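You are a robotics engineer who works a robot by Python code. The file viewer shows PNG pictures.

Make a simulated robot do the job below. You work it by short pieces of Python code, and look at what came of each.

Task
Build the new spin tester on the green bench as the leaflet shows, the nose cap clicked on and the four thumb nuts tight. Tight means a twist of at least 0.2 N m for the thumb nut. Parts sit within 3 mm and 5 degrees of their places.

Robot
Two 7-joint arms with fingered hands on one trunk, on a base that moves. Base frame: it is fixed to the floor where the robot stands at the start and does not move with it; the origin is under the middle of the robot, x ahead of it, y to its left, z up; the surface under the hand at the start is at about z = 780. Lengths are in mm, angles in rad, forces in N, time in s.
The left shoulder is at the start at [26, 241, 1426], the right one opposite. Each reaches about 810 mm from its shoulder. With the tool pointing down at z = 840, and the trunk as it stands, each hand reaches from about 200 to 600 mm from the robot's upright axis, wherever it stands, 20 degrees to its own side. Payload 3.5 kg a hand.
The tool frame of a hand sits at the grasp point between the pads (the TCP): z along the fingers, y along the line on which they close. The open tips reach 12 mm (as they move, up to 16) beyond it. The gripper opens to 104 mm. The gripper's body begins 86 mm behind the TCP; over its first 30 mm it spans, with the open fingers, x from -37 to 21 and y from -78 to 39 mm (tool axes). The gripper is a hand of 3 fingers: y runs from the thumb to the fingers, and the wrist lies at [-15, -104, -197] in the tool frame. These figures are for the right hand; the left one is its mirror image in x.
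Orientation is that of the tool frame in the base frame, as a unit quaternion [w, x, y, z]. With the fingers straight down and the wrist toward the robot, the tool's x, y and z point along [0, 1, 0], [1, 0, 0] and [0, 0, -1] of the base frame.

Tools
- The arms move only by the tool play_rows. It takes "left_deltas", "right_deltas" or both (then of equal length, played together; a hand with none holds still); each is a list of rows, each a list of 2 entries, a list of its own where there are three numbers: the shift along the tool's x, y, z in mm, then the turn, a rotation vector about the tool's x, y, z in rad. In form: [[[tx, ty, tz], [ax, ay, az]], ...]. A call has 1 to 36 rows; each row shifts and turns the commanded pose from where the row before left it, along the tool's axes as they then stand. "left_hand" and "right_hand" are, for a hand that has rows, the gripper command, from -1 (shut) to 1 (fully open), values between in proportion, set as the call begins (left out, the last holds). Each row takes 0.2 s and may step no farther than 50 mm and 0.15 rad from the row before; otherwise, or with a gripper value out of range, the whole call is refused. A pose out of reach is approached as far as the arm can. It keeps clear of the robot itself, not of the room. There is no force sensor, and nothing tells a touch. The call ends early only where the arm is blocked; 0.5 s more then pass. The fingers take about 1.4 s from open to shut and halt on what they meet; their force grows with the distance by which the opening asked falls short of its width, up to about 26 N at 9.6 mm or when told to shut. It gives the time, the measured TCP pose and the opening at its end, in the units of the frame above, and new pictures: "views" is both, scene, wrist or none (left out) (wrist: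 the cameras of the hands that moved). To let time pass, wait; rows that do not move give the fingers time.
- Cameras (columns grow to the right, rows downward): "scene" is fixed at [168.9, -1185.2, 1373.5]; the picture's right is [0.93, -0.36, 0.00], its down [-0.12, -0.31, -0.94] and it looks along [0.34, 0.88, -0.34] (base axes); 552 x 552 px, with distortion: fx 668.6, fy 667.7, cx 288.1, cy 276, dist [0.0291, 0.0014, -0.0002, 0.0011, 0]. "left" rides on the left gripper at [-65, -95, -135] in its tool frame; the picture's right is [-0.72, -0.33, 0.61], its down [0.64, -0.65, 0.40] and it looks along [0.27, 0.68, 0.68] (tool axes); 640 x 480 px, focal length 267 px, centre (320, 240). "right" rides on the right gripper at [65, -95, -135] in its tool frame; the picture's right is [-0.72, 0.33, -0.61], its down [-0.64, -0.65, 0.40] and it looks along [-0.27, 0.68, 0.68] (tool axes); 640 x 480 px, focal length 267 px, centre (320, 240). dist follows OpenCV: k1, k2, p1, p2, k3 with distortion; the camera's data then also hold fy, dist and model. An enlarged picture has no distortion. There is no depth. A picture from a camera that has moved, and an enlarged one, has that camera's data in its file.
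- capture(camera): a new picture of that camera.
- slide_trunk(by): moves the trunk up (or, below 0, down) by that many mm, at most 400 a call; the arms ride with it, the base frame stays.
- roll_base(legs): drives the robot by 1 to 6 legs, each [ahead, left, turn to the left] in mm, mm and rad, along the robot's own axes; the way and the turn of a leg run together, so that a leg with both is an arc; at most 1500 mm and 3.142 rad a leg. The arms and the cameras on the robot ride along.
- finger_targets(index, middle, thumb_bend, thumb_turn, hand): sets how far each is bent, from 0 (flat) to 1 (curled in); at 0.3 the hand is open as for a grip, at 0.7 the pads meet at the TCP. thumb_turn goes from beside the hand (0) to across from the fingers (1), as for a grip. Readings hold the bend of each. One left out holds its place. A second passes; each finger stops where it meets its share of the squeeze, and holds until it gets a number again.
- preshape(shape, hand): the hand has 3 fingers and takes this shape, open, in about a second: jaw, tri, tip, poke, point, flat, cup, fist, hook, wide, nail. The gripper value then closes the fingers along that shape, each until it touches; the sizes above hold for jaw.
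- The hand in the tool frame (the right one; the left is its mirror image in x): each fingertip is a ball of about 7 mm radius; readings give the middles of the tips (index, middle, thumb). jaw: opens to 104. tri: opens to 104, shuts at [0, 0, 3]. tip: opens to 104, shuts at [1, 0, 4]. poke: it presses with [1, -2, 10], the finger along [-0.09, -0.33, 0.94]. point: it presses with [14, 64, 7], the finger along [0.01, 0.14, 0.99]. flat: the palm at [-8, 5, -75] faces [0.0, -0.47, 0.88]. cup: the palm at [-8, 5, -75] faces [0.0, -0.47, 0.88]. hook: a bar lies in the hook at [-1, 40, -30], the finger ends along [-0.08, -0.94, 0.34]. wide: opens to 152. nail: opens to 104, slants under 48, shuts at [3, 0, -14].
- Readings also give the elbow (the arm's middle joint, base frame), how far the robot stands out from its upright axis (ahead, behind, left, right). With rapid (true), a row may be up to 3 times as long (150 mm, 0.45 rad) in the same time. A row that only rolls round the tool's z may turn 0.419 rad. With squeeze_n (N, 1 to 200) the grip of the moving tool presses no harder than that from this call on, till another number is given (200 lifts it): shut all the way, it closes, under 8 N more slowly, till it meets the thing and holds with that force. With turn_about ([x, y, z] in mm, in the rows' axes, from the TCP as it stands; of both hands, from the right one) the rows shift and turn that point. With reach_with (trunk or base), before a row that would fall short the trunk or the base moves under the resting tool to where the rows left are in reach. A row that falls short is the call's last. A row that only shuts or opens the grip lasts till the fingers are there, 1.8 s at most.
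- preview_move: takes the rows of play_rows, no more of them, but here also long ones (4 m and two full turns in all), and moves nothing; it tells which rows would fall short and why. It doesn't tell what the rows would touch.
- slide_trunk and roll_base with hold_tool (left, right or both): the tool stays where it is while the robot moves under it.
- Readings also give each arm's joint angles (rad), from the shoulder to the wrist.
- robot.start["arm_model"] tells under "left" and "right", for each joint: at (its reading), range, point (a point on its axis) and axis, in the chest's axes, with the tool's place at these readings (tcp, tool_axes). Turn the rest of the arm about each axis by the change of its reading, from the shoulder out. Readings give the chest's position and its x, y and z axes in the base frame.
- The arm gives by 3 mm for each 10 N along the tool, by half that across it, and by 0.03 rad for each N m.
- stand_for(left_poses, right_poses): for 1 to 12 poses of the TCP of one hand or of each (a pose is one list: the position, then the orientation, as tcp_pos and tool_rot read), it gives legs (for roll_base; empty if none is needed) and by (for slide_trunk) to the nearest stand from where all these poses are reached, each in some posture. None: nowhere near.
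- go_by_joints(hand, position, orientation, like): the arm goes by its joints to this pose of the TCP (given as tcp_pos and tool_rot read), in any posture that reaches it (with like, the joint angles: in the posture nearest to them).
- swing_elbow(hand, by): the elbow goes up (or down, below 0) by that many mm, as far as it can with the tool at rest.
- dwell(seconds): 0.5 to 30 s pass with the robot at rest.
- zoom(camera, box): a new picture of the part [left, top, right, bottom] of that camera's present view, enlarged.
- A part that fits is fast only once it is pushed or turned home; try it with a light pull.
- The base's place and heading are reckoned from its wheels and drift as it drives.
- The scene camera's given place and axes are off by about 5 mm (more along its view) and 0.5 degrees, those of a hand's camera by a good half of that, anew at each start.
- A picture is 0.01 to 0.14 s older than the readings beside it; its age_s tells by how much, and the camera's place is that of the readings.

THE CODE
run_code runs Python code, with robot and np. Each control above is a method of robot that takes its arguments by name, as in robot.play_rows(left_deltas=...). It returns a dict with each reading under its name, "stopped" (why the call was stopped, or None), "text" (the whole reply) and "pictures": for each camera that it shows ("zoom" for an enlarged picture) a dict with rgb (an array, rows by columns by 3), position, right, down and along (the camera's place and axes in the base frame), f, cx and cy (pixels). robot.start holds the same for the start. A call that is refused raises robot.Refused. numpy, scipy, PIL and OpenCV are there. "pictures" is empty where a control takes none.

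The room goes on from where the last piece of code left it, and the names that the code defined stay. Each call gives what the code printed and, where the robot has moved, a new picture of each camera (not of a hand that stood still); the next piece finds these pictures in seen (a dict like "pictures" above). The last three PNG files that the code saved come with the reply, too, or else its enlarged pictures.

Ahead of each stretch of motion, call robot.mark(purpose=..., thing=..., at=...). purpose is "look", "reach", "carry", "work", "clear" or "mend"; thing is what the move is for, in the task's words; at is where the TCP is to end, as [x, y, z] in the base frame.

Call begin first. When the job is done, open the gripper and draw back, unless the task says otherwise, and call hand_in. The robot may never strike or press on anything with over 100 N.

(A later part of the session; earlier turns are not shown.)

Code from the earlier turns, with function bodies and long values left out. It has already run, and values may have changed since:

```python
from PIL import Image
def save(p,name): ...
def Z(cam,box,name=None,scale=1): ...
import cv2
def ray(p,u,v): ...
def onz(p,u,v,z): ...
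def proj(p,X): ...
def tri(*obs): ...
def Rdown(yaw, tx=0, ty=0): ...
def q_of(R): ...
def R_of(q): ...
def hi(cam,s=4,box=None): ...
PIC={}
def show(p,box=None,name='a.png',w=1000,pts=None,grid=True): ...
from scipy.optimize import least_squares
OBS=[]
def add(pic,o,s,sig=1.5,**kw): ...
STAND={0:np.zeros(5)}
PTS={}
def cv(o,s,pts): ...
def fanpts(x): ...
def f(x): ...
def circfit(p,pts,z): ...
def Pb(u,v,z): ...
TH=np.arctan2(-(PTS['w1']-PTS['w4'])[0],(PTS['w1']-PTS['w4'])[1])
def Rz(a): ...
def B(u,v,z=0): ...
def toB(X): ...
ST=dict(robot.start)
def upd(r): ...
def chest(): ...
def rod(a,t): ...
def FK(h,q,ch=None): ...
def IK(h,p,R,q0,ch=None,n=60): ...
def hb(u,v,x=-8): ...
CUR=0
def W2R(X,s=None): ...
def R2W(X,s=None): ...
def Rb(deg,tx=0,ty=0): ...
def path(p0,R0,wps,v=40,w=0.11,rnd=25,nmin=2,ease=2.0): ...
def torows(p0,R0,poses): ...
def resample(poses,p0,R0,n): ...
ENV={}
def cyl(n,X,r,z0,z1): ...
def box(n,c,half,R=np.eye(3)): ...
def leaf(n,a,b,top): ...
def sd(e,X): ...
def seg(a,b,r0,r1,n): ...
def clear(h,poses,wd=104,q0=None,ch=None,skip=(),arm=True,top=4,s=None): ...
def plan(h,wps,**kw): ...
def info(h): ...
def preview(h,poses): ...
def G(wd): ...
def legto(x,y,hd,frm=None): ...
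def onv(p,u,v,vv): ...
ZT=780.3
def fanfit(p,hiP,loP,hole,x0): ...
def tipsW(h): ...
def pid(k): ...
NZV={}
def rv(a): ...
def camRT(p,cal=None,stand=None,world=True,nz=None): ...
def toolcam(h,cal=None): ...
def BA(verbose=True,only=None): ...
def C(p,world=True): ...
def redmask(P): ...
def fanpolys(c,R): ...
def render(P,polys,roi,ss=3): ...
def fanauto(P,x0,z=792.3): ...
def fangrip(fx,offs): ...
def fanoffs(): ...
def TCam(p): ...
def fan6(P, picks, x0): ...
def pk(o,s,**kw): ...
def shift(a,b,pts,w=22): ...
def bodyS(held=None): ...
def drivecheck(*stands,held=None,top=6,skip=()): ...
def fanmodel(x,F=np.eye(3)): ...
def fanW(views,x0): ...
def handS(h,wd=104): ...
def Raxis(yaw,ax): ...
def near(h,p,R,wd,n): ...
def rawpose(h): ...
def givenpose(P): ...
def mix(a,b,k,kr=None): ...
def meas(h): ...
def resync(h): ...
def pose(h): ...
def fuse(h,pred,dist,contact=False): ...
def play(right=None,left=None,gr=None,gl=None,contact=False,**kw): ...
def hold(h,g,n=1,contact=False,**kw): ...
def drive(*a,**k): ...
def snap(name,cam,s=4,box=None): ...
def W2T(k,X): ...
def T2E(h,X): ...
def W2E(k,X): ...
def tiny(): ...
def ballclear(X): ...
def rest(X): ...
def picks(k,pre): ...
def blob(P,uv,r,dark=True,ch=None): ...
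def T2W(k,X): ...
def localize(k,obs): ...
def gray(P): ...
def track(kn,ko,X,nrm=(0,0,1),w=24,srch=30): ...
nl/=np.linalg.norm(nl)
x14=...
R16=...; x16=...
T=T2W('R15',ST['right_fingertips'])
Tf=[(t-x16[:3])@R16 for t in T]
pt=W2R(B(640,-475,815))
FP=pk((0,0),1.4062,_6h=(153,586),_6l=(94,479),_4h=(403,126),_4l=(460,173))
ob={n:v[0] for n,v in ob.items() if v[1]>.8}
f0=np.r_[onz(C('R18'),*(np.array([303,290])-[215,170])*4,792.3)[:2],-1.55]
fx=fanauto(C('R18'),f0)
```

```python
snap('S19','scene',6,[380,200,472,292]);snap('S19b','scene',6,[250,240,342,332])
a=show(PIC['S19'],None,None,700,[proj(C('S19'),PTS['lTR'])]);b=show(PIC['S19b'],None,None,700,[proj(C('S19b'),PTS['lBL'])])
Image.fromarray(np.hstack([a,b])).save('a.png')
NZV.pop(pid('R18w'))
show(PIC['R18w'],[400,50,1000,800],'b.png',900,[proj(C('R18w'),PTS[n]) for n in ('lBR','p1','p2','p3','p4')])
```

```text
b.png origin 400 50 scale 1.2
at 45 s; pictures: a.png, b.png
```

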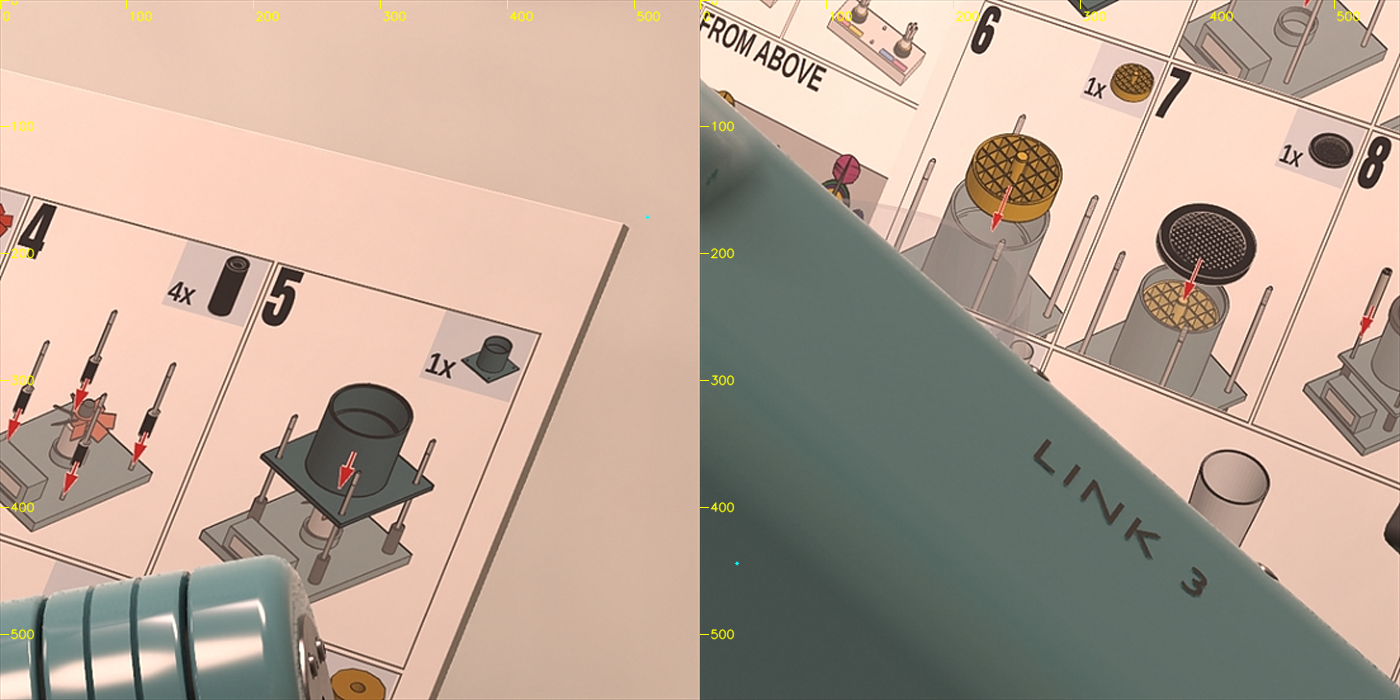

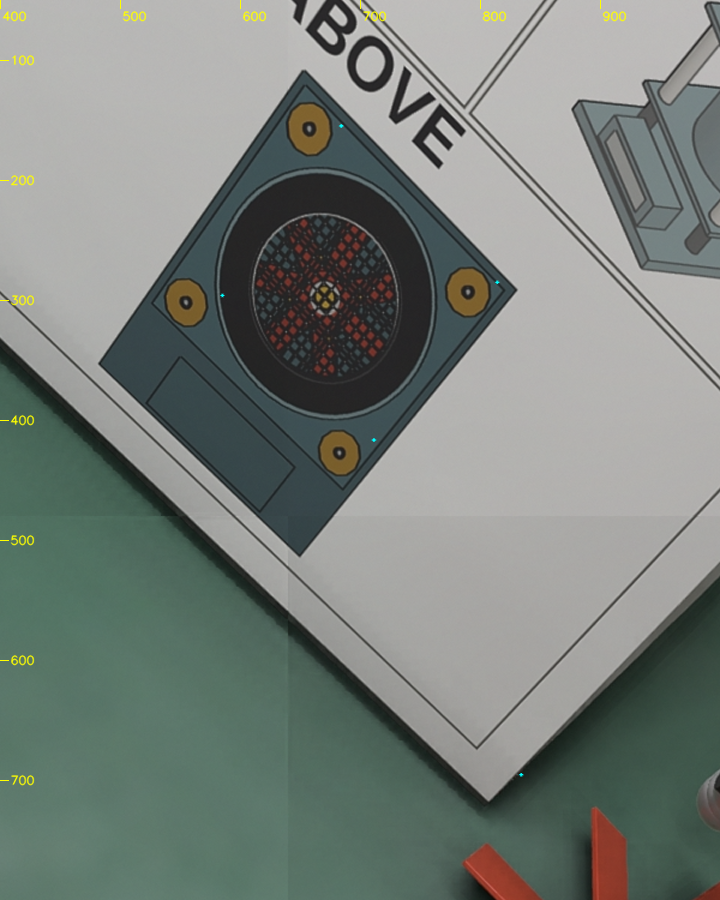

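```python
OBS[:]=[o for o in OBS if o[0] not in ('R18','R18w')]
ENV['leafS']=('b',ENV['leafS'][1]+[-5,0,0],ENV['leafS'][2]+[2,0,3],ENV['leafS'][3])
fx=fanauto(C('R18'),fx+[-5,-2,0]);print(fx,toB(np.r_[fx[:2],0]),np.degrees(fx[2]))
show(PIC['R18'],[100,230,560,760],'a.png',700,[proj(C('R18'),V[4:6]) for V in fanpolys(np.r_[fx[:2],792.3],Rz(fx[2]))[:7]])
m,yaw,wd=fangrip(fx,(2.0,4.4))
ti,tt=np.array([0.4,47.5,4.3]),np.array([-0.2,-49.5,3.2])
Rf=Rdown(yaw-np.arctan2(.6,97),np.radians(-0.2));print(Rf@ti,Rf@tt)
pg=m+[0,0,787.6]-Rf@(ti+tt)/2;print(pg,np.degrees(yaw-TH))
robot.mark(purpose='mend',thing='fan',at=pg.tolist())
pr=plan('right',[(pg+[0,0,17],Rf,10),(pg+[0,0,3],Rf,5)],v=10,rnd=4)
clear('right',pr,95)
play(right=pr,gr=G(90),squeeze_n=3)
snap('R19','right',4,[210,190,370,410]);f19=fanauto(C('R19'),fx);print(f19*[1,1,57.3]);fx=f19;fanoffs()
show(PIC['R19'],None,'b.png',900,[proj(C('R19'),V[4:6]) for V in fanpolys(np.r_[fx[:2],792.3],Rz(fx[2]))[:7]]+[proj(C('R19'),T2W('R19',ST['right_fingertips']))])
```

```text
[ 741.82 -319.86   -1.74] [ 654.44 -473.62    0.  ] -99.61678154349079
a.png origin 100 230 scale 1.3208
[44.79 15.87 -4.13] [-46.72 -16.32  -3.37]
[ 744.41 -332.39  791.35] 6.814723958833858
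right clear: [('table', 2, 'finger', 6), ('leafS', 26, 'finger', 0), ('screen', 38, 'finger', 0), ('tube', 112, 'cam', 2)] ('ikerr 0.1', 'q', [0.72, 0.67, -0.84, 1.8, 0.44, -1.2, 0.73], 'elbow', [344.0, -695.0, 975.0])
right meas-cmd [-0.1 -0.8 -0.4] [ 0.12 -0.18  0.18]
right t 47.2 tcp [ 744.36 -332.76  794.18] benchW [ 656.6 -483.6  794.2] yaw/tilt [ 6.56 -0.32  0.03] w 92.5 q [0.719, 0.668, -0.834, 1.801, 0.438, -1.189, 0.724] elbowB [ 342. -694.  973.] tips [[0.0, 46.9, 5.6], [-9.3, -4.3, -52.1], [-0.5, -50.4, 3.7]]
[ 741.34 -320.1   -98.84]
radial 50.0 tangential 1.8 z 790.2
radial 49.3 tangential 3.3 z 788.8
b.png origin 0 0 scale 0.9375
at 47 s; pictures: scene, right, a.png, b.png
```

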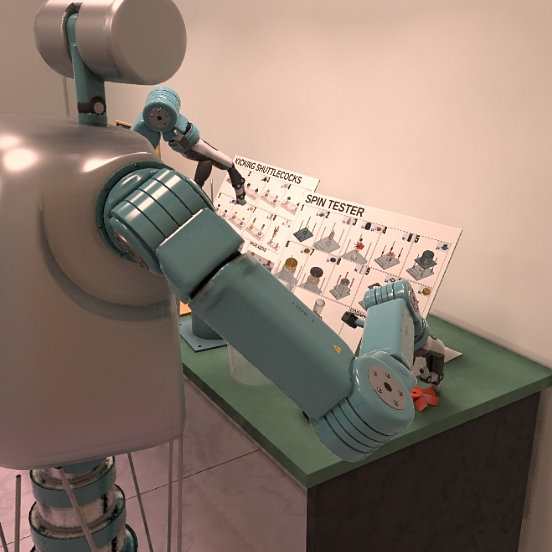

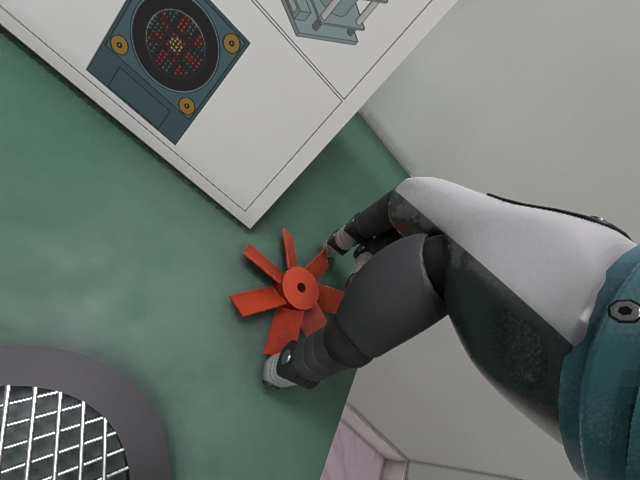

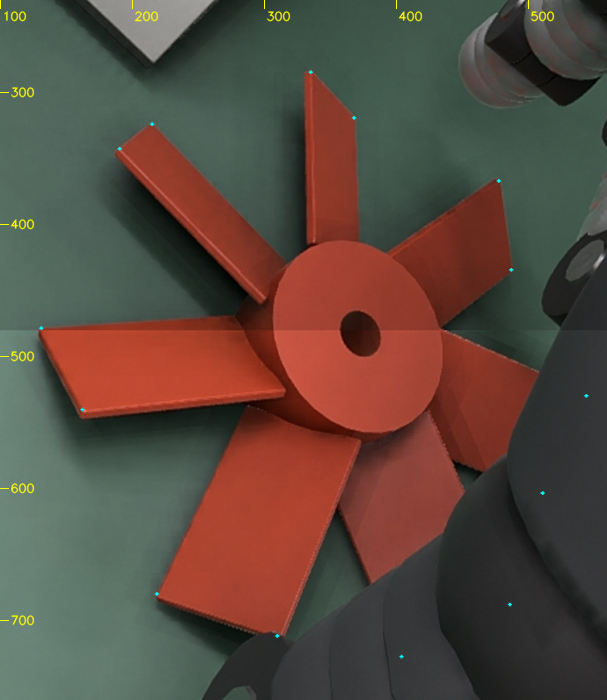

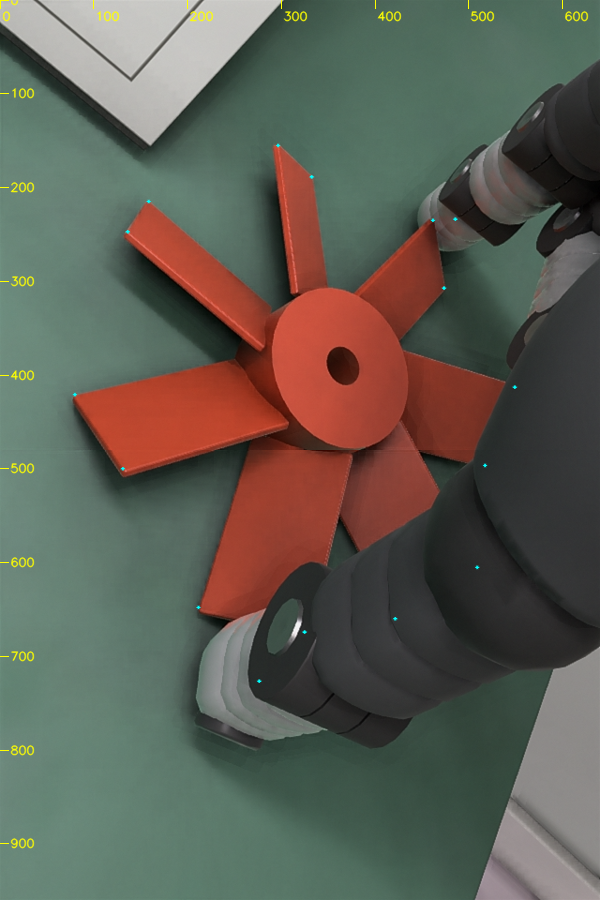

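```python
p,R=pose('right');R2_=Rz(np.radians(.7))@R
play(right=plan('right',[(p+[0,0,-2.3],R2_)],v=2),gr=G(94))
snap('R20','right',4,[210,190,370,410]);fx=fanauto(C('R20'),fx);print(fx*[1,1,57.3]);fanoffs()
show(PIC['R20'],None,'b.png',900,[proj(C('R20'),V[4:6]) for V in fanpolys(np.r_[fx[:2],792.3],Rz(fx[2]))[:7]]+[proj(C('R20'),T2W('R20',ST['right_fingertips']))])
```

```text
right meas-cmd [-0.4  0.3 -1. ] [ 0.06 -0.07 -0.19]
right t 48.2 tcp [ 744.21 -332.65  791.52] benchW [ 656.5 -483.4  791.5] yaw/tilt [ 7.19 -0.36  0.04] w 95.0 q [0.717, 0.67, -0.836, 1.796, 0.442, -1.176, 0.716] elbowB [ 342. -694.  973.] tips [[-0.3, 49.8, 5.4], [-9.3, -4.1, -47.3], [0.0, -55.5, 2.9]]
[ 741.18 -319.96  -98.17]
radial 55.1 tangential 0.4 z 788.3
radial 52.1 tangential 3.7 z 786.4
b.png origin 0 0 scale 0.9375
at 48 s; pictures: scene, b.png
```

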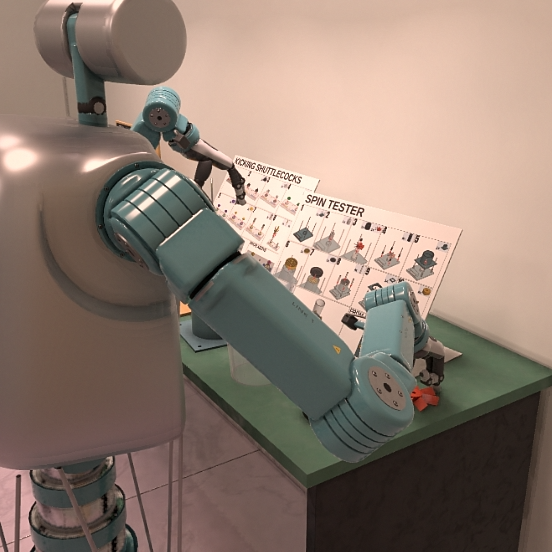

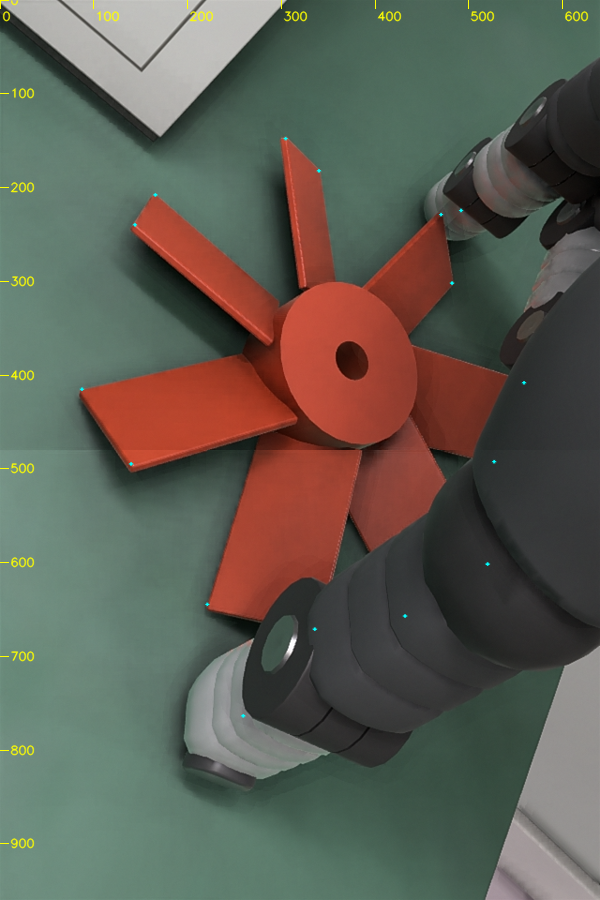

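```python
hold('right',-1,3,squeeze_n=3);fanoffs()
snap('R21','right',4,[215,190,375,410]);show(PIC['R21'],None,'a.png',800)
p,R=pose('right')
robot.mark(purpose='carry',thing='fan',at=(p+B(-6,0,16)).tolist())
play(right=plan('right',[(p+B(-1,0,8),R),(p+B(-6,0,16),R)],v=5,rnd=3))
snap('R22','right',4,[215,190,375,410]);show(PIC['R22'],None,'b.png',800)
```

```text
right meas-cmd [-0.2  0.1 -0.4] [ 0.13 -0.03 -0.14]
right t 49.7 tcp [ 744.15 -332.61  791.4 ] benchW [ 656.4 -483.4  791.4] yaw/tilt [ 7.15 -0.38  0.08] w 79.9 q [0.717, 0.67, -0.836, 1.796, 0.442, -1.176, 0.716] elbowB [ 340. -696.  974.] tips [[0.0, 47.7, 4.2], [-9.8, -4.4, -53.1], [0.5, -44.2, 3.5]]
radial 43.9 tangential 1.8 z 787.6
radial 49.9 tangential 3.4 z 787.5
a.png origin 0 0 scale 0.8333
right meas-cmd [ 0.7  0.5 -0.1] [ 0.08 -0.01 -0.08]
right t 51.5 tcp [ 738.49 -333.78  807.36] benchW [ 650.7 -483.3  807.4] yaw/tilt [ 7.12 -0.39  0.1 ] w 47.8 q [0.723, 0.689, -0.822, 1.854, 0.459, -1.225, 0.726] elbowB [ 341. -695.  977.] tips [[-0.1, 32.2, 4.0], [-8.6, -4.1, -47.0], [-1.4, -29.1, 2.4]]
b.png origin 0 0 scale 0.8333
at 53 s; pictures: scene, right, a.png, b.png
```

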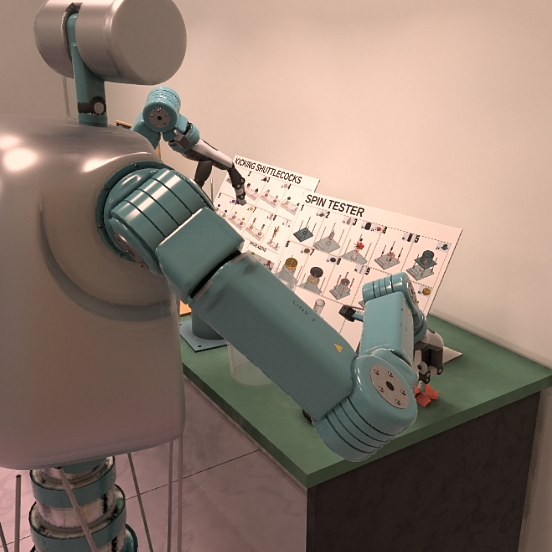

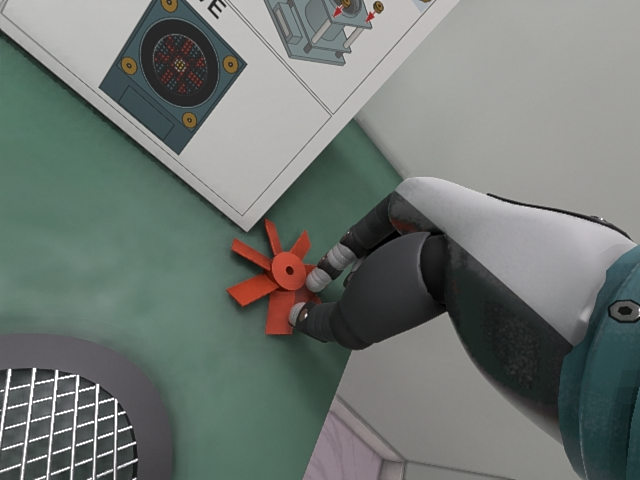

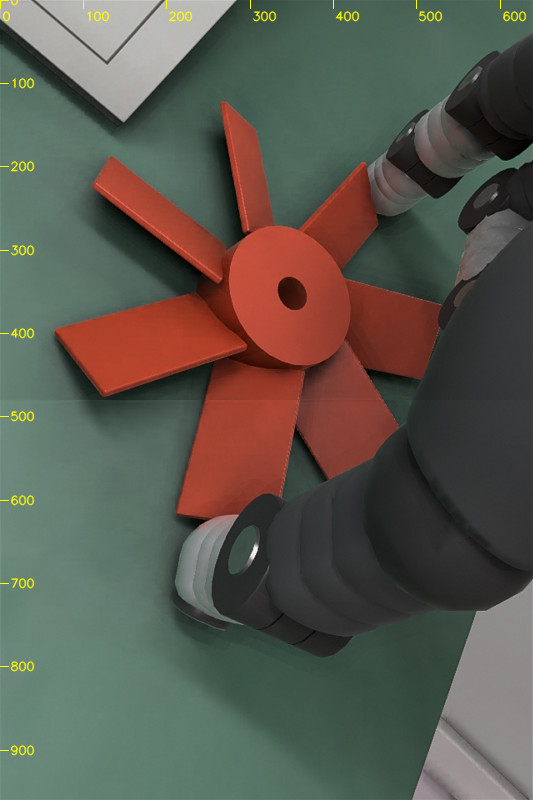

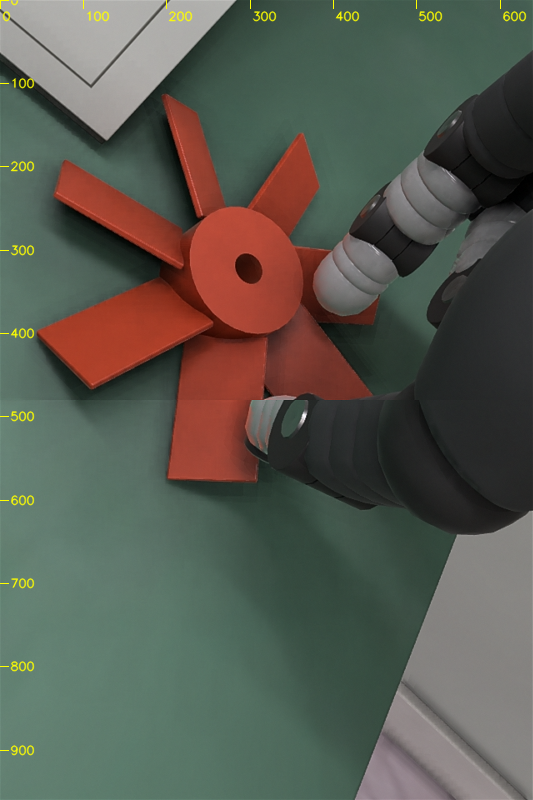

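```python
def rel(k,x,R):
    for nm,t in zip(('index','middle','thumb'),PIC[k]['tips']):
        if nm=='middle':continue
        X=(t-x[:3])@R;a=np.round(np.arctan2(X[1],X[0])/(2*np.pi/7))*2*np.pi/7;r=X[:2]@[np.cos(a),np.sin(a)];tt=X[:2]@[-np.sin(a),np.cos(a)];z=X[2]+12
        print('  ',nm,'r %.1f t %.1f z %.1f  above edge %.1f'%(r,tt,z,(z-5.3-.687*tt)*.824))
x0=np.array([9,-2,-2,0,0,np.radians(-209)])
x,R=fan6(TCam('R21'),pk((0,0),.8333,H=(292,293),_3h=(364,163),_3l=(377,214),_4h=(224,101),_4l=(257,131),_5h=(94,183),_5l=(112,157),_6h=(105,392),_6l=(55,329),_7l=(177,513)),x0);rel('R21',x,R)
x,R=fan6(TCam('R8'),pk((0,0),.8333,H=(291,313),_3h=(376,187),_3l=(391,252),_4h=(236,118),_4l=(270,149),_5h=(95,192),_5l=(120,168),_6h=(86,400),_6l=(46,336),_7l=(157,530)),x0);rel('R8',x,R)
x,R=fan6(TCam('R9'),pk((0,0),.8333,H=(292,308),_3h=(376,184),_3l=(392,250),_4h=(235,115),_4l=(269,146),_5h=(94,188),_5l=(119,165),_6h=(86,394),_6l=(46,331),_7l=(158,525)),x0);rel('R9',x,R)
x,R=fan6(TCam('R5'),pk((0,0),1.0417,H=(353,407),_3h=(447,241),_3l=(462,320),_4h=(275,162),_4l=(313,198),_5h=(106,265),_5l=(131,229),_6h=(113,532),_6l=(53,451),_7l=(200,685)),x0);rel('R5',x,R)
a=show(PIC['R21'],[380,120,560,300],None,540,[proj(TCam('R21'),PIC['R21']['tips'][0])]);b=show(PIC['R8'],[380,150,560,330],None,540,[proj(TCam('R8'),PIC['R8']['tips'][0])]);Image.fromarray(np.hstack([a,b])).save('a.png')
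r=upd(robot.capture(camera='right'));print(ST['right_width'],ST['right_fingertips'])
```

```text
hub top [13.21  2.91 -0.96] axis [ 0.02  0.   -1.  ] tilt 1.1 res 8.0
   index r 46.6 t -3.3 z 6.6  above edge 3.0
   thumb r 48.7 t 1.3 z 7.2  above edge 0.9
hub top [11.87 -1.8  -2.05] axis [ 0.05 -0.   -1.  ] tilt 2.9 res 3.0
   index r 45.3 t 1.9 z 5.9  above edge -0.6
   thumb r 47.4 t 5.0 z 5.7  above edge -2.5
hub top [12.53 -1.4  -2.8 ] axis [ 0.06  0.01 -1.  ] tilt 3.7 res 2.9
   index r 45.1 t 1.4 z 5.4  above edge -0.7
   thumb r 46.6 t 5.7 z 4.7  above edge -3.8
hub top [11.   -2.91  1.24] axis [ 0.    0.03 -1.  ] tilt 1.5 res 2.4
   index r 48.5 t 0.4 z 10.2  above edge 3.8
   thumb r 46.9 t 1.7 z 9.1  above edge 2.2
47.8 [[-0.1, 32.2, 4.0], [-8.6, -4.1, -47.0], [-1.4, -29.1, 2.4]]
at 53 s; pictures: a.png
```

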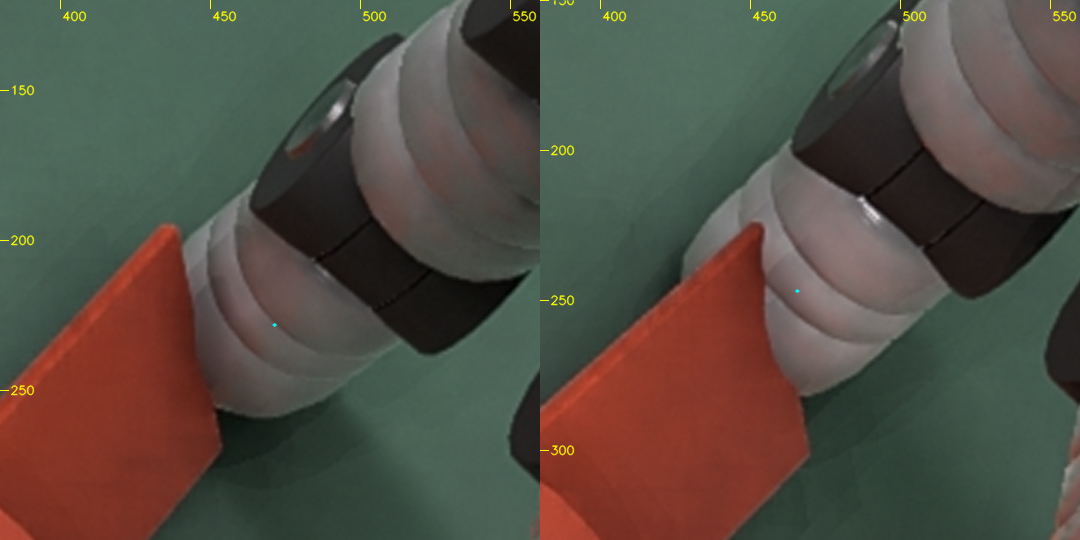

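```python
from scipy.ndimage import map_coordinates
def smooth(P,sg=1.0):
    k='sm%.1f'%sg
    if k not in P: P[k]=cv2.GaussianBlur(np.sqrt(P['rgb'].astype(np.float32))*16,(0,0),sg)
    return P[k]
_SM={}
def edgesearch(P,q,n,w,pol=0,ming=2.0):
    key=id(P['rgb'])
    if key not in _SM:
        if len(_SM)>12:_SM.clear()
        _SM[key]=(P['rgb'],cv2.GaussianBlur(np.sqrt(P['rgb'].astype(np.float32))*16,(0,0),1.0))
    I=_SM[key][1];s=np.arange(-w-1,w+1.01,.5);H,W=I.shape[:2];tn=np.c_[-n[:,1],n[:,0]];V=0
    for o in (-1.5,0,1.5):
        X=q[:,None]+s[None,:,None]*n[:,None]+o*tn[:,None]-.5
        V=V+np.stack([map_coordinates(I[...,c],[X[...,1],X[...,0]],order=1,mode='nearest') for c in range(3)],-1)/3
    D=V[:,2:]-V[:,:-2];g=np.linalg.norm(D,axis=2)
    if pol: g=g*(np.sign(D.sum(2))==pol)
    s=s[1:-1];j=np.clip((g*np.exp(-(s/(1.5*w))**2)).argmax(1),1,len(s)-2);i=np.arange(len(q));a,b,c=g[i,j-1],g[i,j],g[i,j+1]
    d=s[j]+.5*np.clip((a-c)/(2*(a-2*b+c)-1e-9),-1,1)
    ok=(b>ming)&(b>=a)&(b>=c)&(q[:,0]>w+3)&(q[:,0]<W-w-3)&(q[:,1]>w+3)&(q[:,1]<H-w-3);return d,ok
def efit(model,x0,views,ws=(10,5,3),prior=None,verbose=True,ming=2.0):
    """model(x,P)-> list of (points Nx3 along a curve[, polarity]); fits x to picture edges"""
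    x=np.array(x0,float)
    def curves(x,P): return [(c if isinstance(c,tuple) else (c,0)) for c in model(x,P)]
    for w in ws:
        T=[]
        for P in views:
            for c,pol in curves(x,P):
                q=proj(P,c);t=np.gradient(q,axis=0);n=np.c_[t[:,1],-t[:,0]];n/=np.linalg.norm(n,axis=1)[:,None]+1e-9
                d,ok=edgesearch(P,q,n,w,pol,ming);T.append((q+d[:,None]*n,n,ok))
        def f(x):
            r=[];k=0
            for P in views:
                for c,_ in curves(x,P):
                    t,n,ok=T[k];k+=1;r.append((((proj(P,c)-t)*n).sum(1))[ok])
            if prior is not None:r.append((x-np.array(x0,float))/np.array(prior))
            return np.concatenate(r)
        s=least_squares(f,x,loss='cauchy',f_scale=max(.5,w/4),x_scale='jac',max_nfev=30);x=s.x
    r=s.fun[:len(s.fun)-(len(x) if prior is not None else 0)]
    if verbose:print('fit',x.round(2),'inliers',int((np.abs(r)<1).sum()),'of',sum(len(t[2]) for t in T),'rms',np.sqrt(np.mean(r[np.abs(r)<1.5]**2)).round(2))
    return x
def circ(c,r,R=np.eye(3),n=60,a0=0,a1=360,z=0):
    a=np.radians(np.linspace(a0,a1,n,endpoint=(a1-a0<360)));return np.c_[r*np.cos(a),r*np.sin(a),0*a+z]@R.T+np.array(c,float)
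def ov(P,model,x): return [proj(P,c[0] if isinstance(c,tuple) else c) for c in model(x,P)]
snap('R23','right',4,[210,190,370,410]);snap('R23s','right',3,[0,320,213,480])
mS=lambda x,P:[circ(x[:3],x[3],n=90)]
xs=efit(mS,[594,-311,792,55],[C('R2'),C('Sscr'),C('R18w')],ws=(20,10,5,3));SCR=xs;print(toB(xs[:3]))
print(efit(lambda x,P:[circ(np.r_[x,SCR[2]],SCR[3],n=90)],SCR[:2],[C('R23s')],ws=(15,8,3)))
fx=fanauto(C('R23'),fx+[2,9,.2]);print(fx,toB(np.r_[fx[:2],0]),np.degrees(fx[2]))
show(PIC['R23'],[0,50,640,700],'a.png',800,[proj(C('R23'),V[4:6]) for V in fanpolys(np.r_[fx[:2],792.3],Rz(fx[2]))[:7]])
show(PIC['Sscr'],[40,130,510,440],'b.png',700,ov(C('Sscr'),mS,xs))
```

```text
fit [ 593.84 -312.9   792.22   54.92] inliers 149 of 270 rms 0.49
[ 511.52 -434.63  792.22]
fit [ 594.16 -312.98] inliers 21 of 90 rms 0.36
[ 594.16 -312.98]
[ 745.78 -308.72   -1.51] [ 660.73 -463.6     0.  ] -86.33933279259291
a.png origin 0 50 scale 1.2308
b.png origin 40 130 scale 1.4894
at 53 s; pictures: a.png, b.png
```

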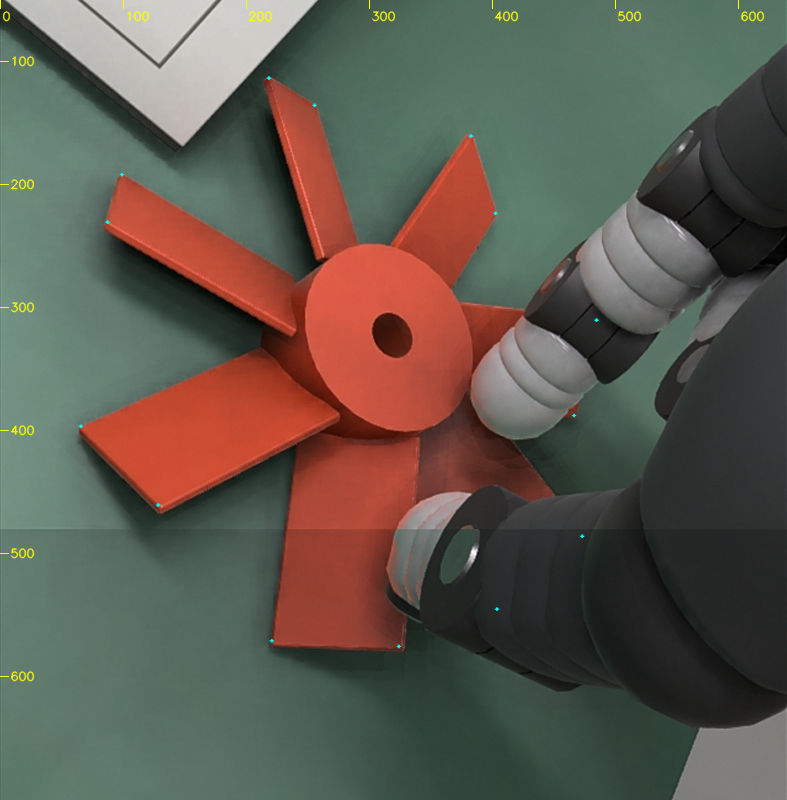

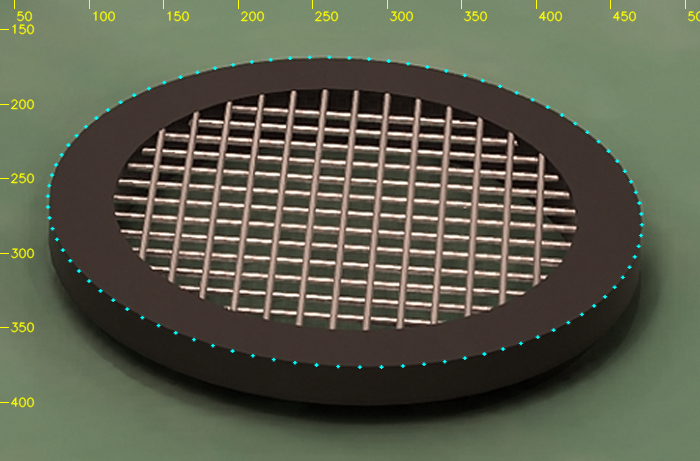

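```python
m,yaw,wd=fangrip(fx,(2.6,6.0))
ti,tt=np.array([0.0,47.5,4.3]),np.array([0.,-48.5,3.3])
Rf=Rdown(yaw,np.radians(-0.6));pg=m+[0,0,786.9]-Rf@(ti+tt)/2;print(pg,np.degrees(yaw-TH))
robot.mark(purpose='mend',thing='fan',at=pg.tolist())
p,R=pose('right')
pr=plan('right',[(pg+[0,0,18],Rf,3),(pg+[0,0,17],Rf,.5),(pg+[0,0,2],Rf,5)],v=5,rnd=2)
print(len(pr));clear('right',pr,95)
play(right=pr,gr=G(93),squeeze_n=7)
snap('R24','right',4,[210,190,370,410]);fx=fanauto(C('R24'),fx);print(fx*[1,1,57.3]);fanoffs()
show(PIC['R24'],None,'b.png',900,[proj(C('R24'),V[4:6]) for V in fanpolys(np.r_[fx[:2],792.3],Rz(fx[2]))[:7]]+[proj(C('R24'),T2W('R24',ST['right_fingertips']))])
```

```text
[ 749.86 -319.7   790.71] 21.359930260143322
14
right clear: [('table', 1, 'finger', 13), ('leafS', 16, 'finger', 7), ('screen', 42, 'finger', 0), ('tube', 112, 'cam', 0)] ('ikerr 0.1', 'q', [0.78, 0.69, -0.87, 1.72, 0.64, -1.04, 0.43], 'elbow', [352.0, -699.0, 985.0])
right meas-cmd [ 1.7 -0.8 -0.9] [-0.25  0.18 -0.21]
right t 55.8 tcp [ 750.65 -320.09  792.28] benchW [ 665.4 -472.5  792.3] yaw/tilt [21.24 -0.43 -0.06] w 89.7 q [0.777, 0.681, -0.866, 1.717, 0.637, -1.051, 0.426] elbowB [ 352. -697.  982.] tips [[-0.4, 54.1, 3.4], [-8.9, -3.0, -46.9], [0.3, -54.2, 2.6]]
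[ 745.86 -309.41  -86.47]
radial 53.5 tangential 1.8 z 789.3
radial 55.8 tangential 7.7 z 789.3
b.png origin 0 0 scale 0.9375
at 56 s; pictures: scene, right, b.png
```

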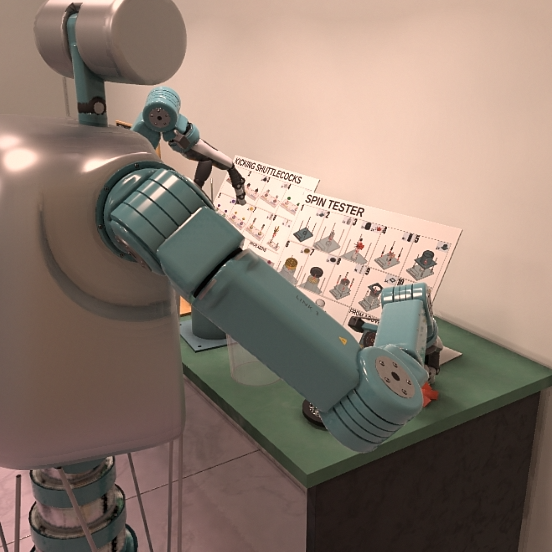

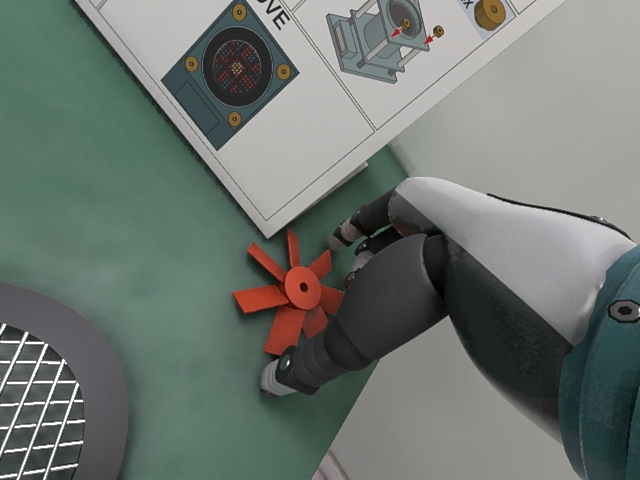

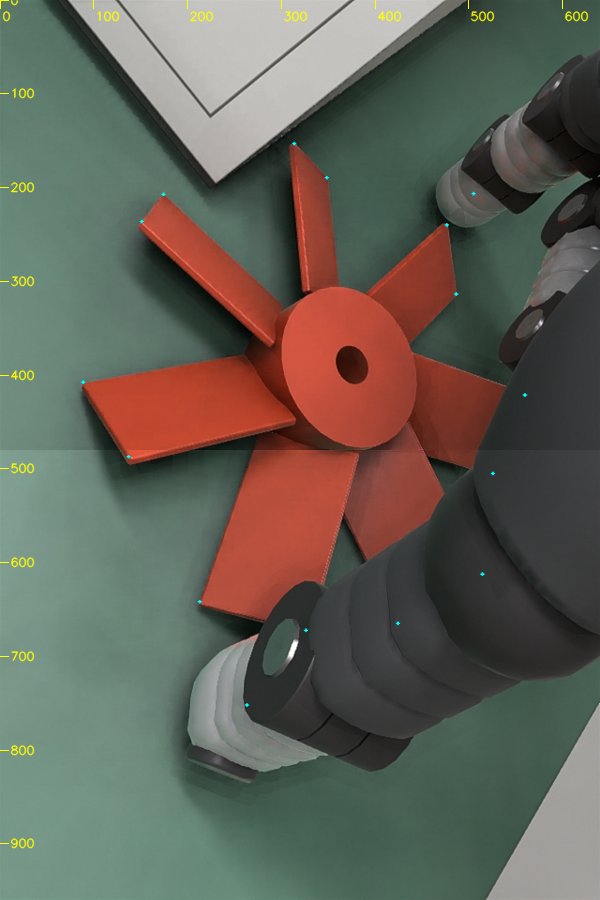

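```python
p,R=pose('right');p2=p+[0,0,-2.6]+R@[0,-1,0]
play(right=[(p2,R)],contact=True)
hold('right',-1,2,contact=True,squeeze_n=7)
snap('R25','right',4,[215,190,375,410]);show(PIC['R25'],None,'a.png',800,[proj(TCam('R25'),PIC['R25']['tips'])])
```

```text
right meas-cmd [-0.9  0.1  0.6] [-0.11 -0.01 -0.07]
right t 56.3 tcp [ 749.82 -320.64  789.67] benchW [ 664.5 -472.9  789.7] yaw/tilt [21.24 -0.43 -0.06] w 89.7 q [0.771, 0.682, -0.866, 1.719, 0.632, -1.045, 0.428] elbowB [ 352. -697.  984.] tips [[-0.4, 54.1, 3.4], [-8.9, -3.0, -46.9], [0.3, -54.2, 2.6]]
right meas-cmd [-1.   0.3  1. ] [-0.08  0.08 -0.07]
right t 57.5 tcp [ 749.82 -320.64  789.67] benchW [ 664.5 -472.9  789.7] yaw/tilt [21.24 -0.43 -0.06] w 75.4 q [0.771, 0.682, -0.866, 1.719, 0.634, -1.047, 0.428] elbowB [ 352. -697.  984.] tips [[-0.2, 45.0, 3.0], [-8.9, -2.6, -51.1], [0.2, -47.4, 3.0]]
a.png origin 0 0 scale 0.8333
at 57 s; pictures: scene, right, a.png
```

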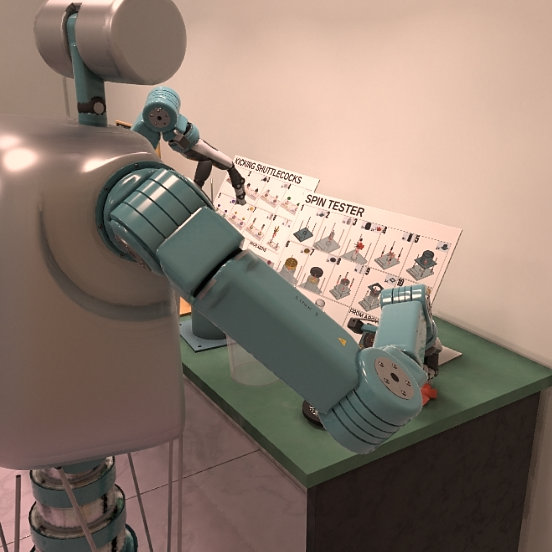

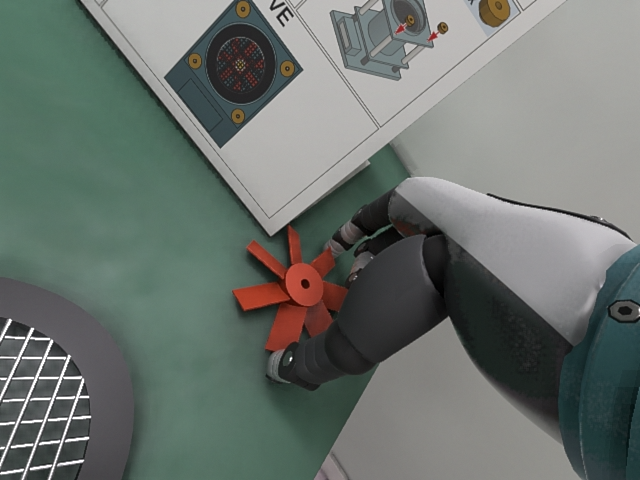

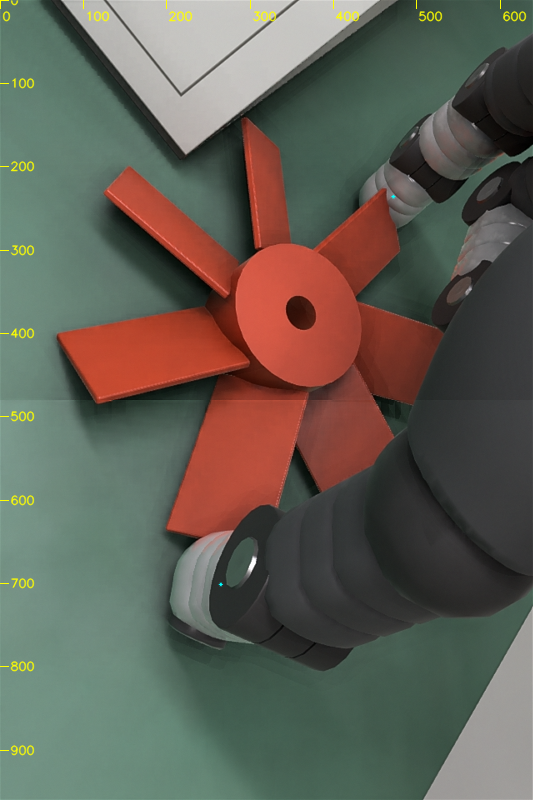

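```python
xt,Rt=fan6(TCam('R25'),pk((0,0),.8333,H=(301,313),_3h=(383,188),_3l=(400,252),_4h=(246,117),_4l=(281,149),_5h=(106,192),_5l=(130,167),_6h=(98,398),_6l=(57,335),_7l=(166,529)),x0);rel('R25',xt,Rt)
def held_target(xt,Rt,Xw,Rw):
    """TCP pose (E frame) that puts a held frame (xt,Rt in tool) at world pose (Xw,Rw)"""
    Re=Rz(-STAND[CUR][2])@Rw;R=Re@Rt.T;return W2R(Xw)-R@xt,R
p,R=pose('right');Rw0=Rz(STAND[CUR][2])@R@Rt;Xw0=R2W(p+R@xt[:3]);a0=np.arctan2(Rw0[1,0],Rw0[0,0]);print(toB(Xw0),np.degrees(a0-TH))
psi=np.radians(-30)+TH;er=np.array([np.cos(psi),np.sin(psi),0]);site=np.r_[SCR[:2],0]+71*er
# bisector of the low edges of blades 6 and 7 points at the screen
a1=psi+np.pi-(5.5*2*np.pi/7-np.radians(14));a1=(a1-a0+np.pi)%(2*np.pi)-np.pi+a0;print('turn',np.degrees(a1-a0),toB(site))
def tilt(deg): return rv(np.cross([0,0,1],er)*np.radians(deg))
def fanpose(s,zc,deg):
    R=tilt(deg)@Rz(a0+(a1-a0)*s);X=np.r_[Xw0[:2]+(site[:2]-Xw0[:2])*s,ZT+zc]+R[:,2]*12;return held_target(xt[:3],Rt,X,R)
wps=[fanpose(.15,9,1.5)+(14,),fanpose(.55,14,6)+(20,),fanpose(.92,13.5,9)+(18,),fanpose(1,9.8,10.5)+(8,)]
pr=plan('right',wps,v=16,rnd=6,ease=1.5);print(len(pr))
for p_,R_ in pr:
    V=R2W(np.vstack(fanpolys(xt[:3],Rt))@R_.T+p_);d=np.linalg.norm(V[:,:2]-SCR[:2],axis=1)
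    print(toB(R2W(p_)).round(),'low',V[:,2].min().round(1),'over screen',V[d<58,2].min().round(1) if (d<58).any() else '-','leaf',sd(ENV['leafS'],toB(V)).min().round(1),'tips',(R2W(PIC['R25']['tips']@R_.T+p_)[[0,2],2]).round(1))
tiny()
```

```text
hub top [10.47 -1.02 -2.87] axis [ 0.05 -0.01 -1.  ] tilt 2.7 res 5.3
   index r 47.0 t 4.0 z 5.3  above edge -2.3
   thumb r 47.4 t 3.4 z 6.0  above edge -1.4
[ 659.65 -463.51  792.52] -98.84054682387772
turn -20.016596033265092 [ 573.01 -470.13    0.  ]
8
[ 661. -473.  792.] low 781.7 over screen - leaf -0.1 tips [788.7 788.6]
[ 651. -474.  797.] low 787.8 over screen - leaf 6.1 tips [792.9 795. ]
[ 634. -476.  800.] low 789.3 over screen - leaf 13.2 tips [794.4 799.3]
[ 616. -477.  802.] low 789.9 over screen - leaf 26.2 tips [794.9 802.8]
[ 600. -479.  802.] low 788.9 over screen 799.5 leaf 40.0 tips [793.8 804. ]
[ 585. -480.  801.] low 787.3 over screen 799.2 leaf 53.5 tips [792.  804.6]
[ 577. -481.  799.] low 784.0 over screen 797.6 leaf 59.9 tips [788.6 803. ]
[ 576. -481.  797.] low 782.7 over screen 792.6 leaf 61.7 tips [787.2 802.2]
at 57 s; pictures: z.png
```

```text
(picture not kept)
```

```python
robot.mark(purpose='mend',thing='fan',at=pr[-1][0].tolist())
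play(right=pr)
snap('R26','right',4,[215,190,375,410]);show(PIC['R26'],None,'a.png',800,[proj(TCam('R26'),PIC['R26']['tips'])])
FP=pk((0,0),.8333,_3h=(383,188),_4h=(246,117),_5h=(106,192),_6h=(98,398),_6l=(57,335),_7l=(166,529));print(shift('R25','R26',list(FP.values())))
```

```text
right meas-cmd [-0.7  1.1  1.4] [ 0.08  0.   -0.07]
right t 59.5 tcp [ 664.11 -346.66  798.46] benchW [ 575.2 -480.3  798.5] yaw/tilt [1.61 9.3  8.34] w 77.0 q [0.606, 0.794, -0.778, 2.033, 0.602, -1.314, 0.913] elbowB [ 310. -725.  980.] tips [[-0.2, 45.0, 3.0], [-8.9, -2.2, -58.2], [0.2, -47.4, 3.0]]
a.png origin 0 0 scale 0.8333
[[-5.1  -4.49]
 [-7.35 -1.35]
 [-7.52 -1.95]
 [-8.26 -4.79]
 [-6.51 -2.95]
 [-4.49 -4.04]]
at 59 s; pictures: scene, right, a.png
```

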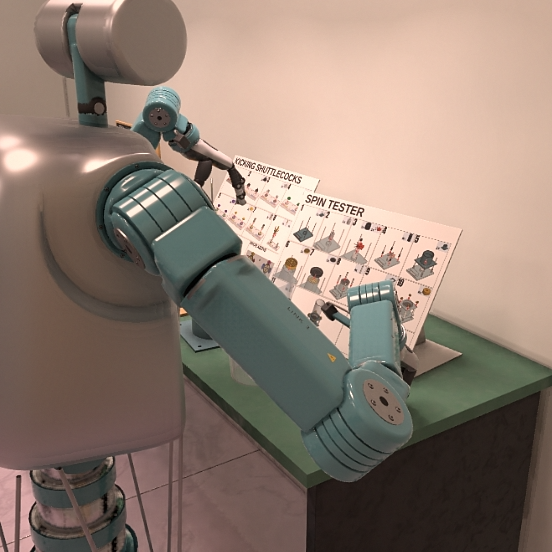

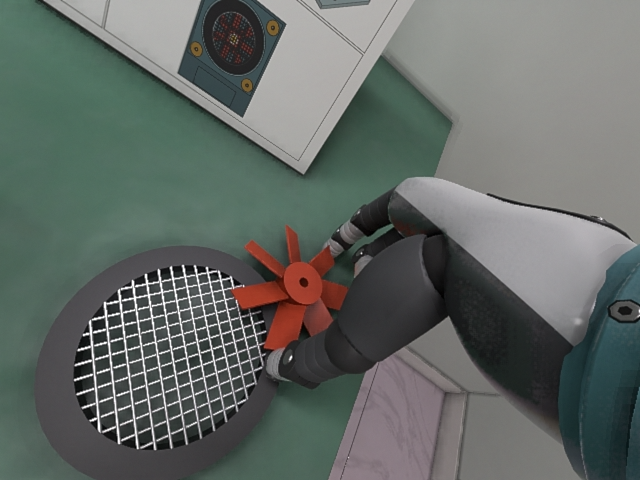

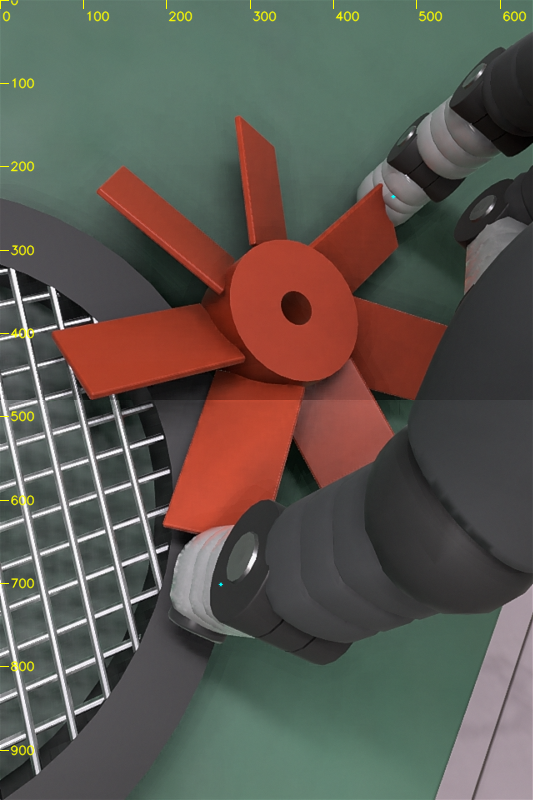

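```python
robot.mark(purpose='mend',thing='fan',at=pose('right')[0].tolist())
hold('right',G(94),1)
p,R=pose('right');axE=-R[:,2]
xt,Rt=np.array([11.6,-1.0,-3.3]),Rt
Rw1=tilt(12)@Rz(a1);Xw1=R2W(p+R@xt)
def Wgrip(Xw,Rw,k0=0,k1=3,zball=1.0):
    # thumb in gap after blade k0, index in gap after blade k1 (blade indices from 0)
    P=[Xw+Rw@np.array([28*np.cos(a),28*np.sin(a),zball-12]) for a in ((k0+.5)*2*np.pi/7,(k1+.5)*2*np.pi/7)]
    y=P[1]-P[0];y/=np.linalg.norm(y);z=-Rw[:,2];Rh=Rz(-STAND[CUR][2])@np.c_[np.cross(y,z),y,z];return W2R((P[0]+P[1])/2)-Rh@[0,0,3.7],Rh
for k in range(7):
    for d in (3,4):
        pg,Rg=Wgrip(Xw1,Rw1,k,k+d);print(k,d,round(np.degrees(np.arctan2(Rg[1,1],Rg[0,1])-TH)),(Rg.T@(W2R(Xw1)-pg)).round(1),end='; ')
tiny()
```

```text
right meas-cmd [ 0.3  0.1 -0.4] [-0.02  0.01  0.04]
right t 61.0 tcp [ 664.23 -346.6   798.3 ] benchW [ 575.4 -480.3  798.3] yaw/tilt [1.63 9.31 8.33] w 91.3 q [0.606, 0.794, -0.778, 2.033, 0.602, -1.312, 0.911] elbowB [ 310. -725.  980.] tips [[-0.3, 55.6, 2.7], [-9.3, -4.4, -47.5], [-0.4, -54.5, 3.0]]
0 3 73 [ 6.2 -0.  -7.3]; 0 4 99 [-6.2 -0.  -7.3]; 1 3 124 [ 6.2  0.  -7.3]; 1 4 151 [-6.2 -0.  -7.3]; 2 3 -183 [ 6.2 -0.  -7.3]; 2 4 -157 [-6.2  0.  -7.3]; 3 3 -132 [ 6.2  0.  -7.3]; 3 4 -107 [-6.2  0.  -7.3]; 4 3 -81 [ 6.2  0.  -7.3]; 4 4 -56 [-6.2 -0.  -7.3]; 5 3 -29 [ 6.2  0.  -7.3]; 5 4 -3 [-6.2  0.  -7.3]; 6 3 23 [ 6.2 -0.  -7.3]; 6 4 48 [-6.2 -0.  -7.3];
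at 61 s; pictures: scene, right, z.png
```

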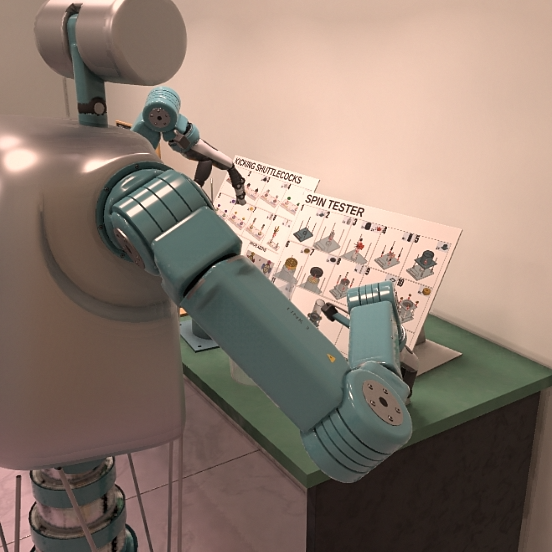

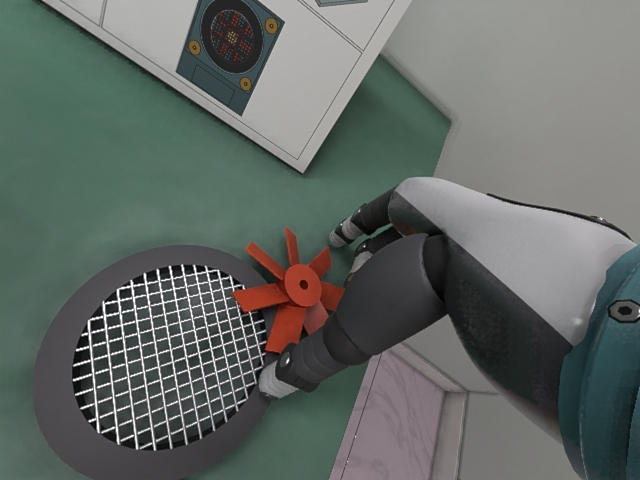

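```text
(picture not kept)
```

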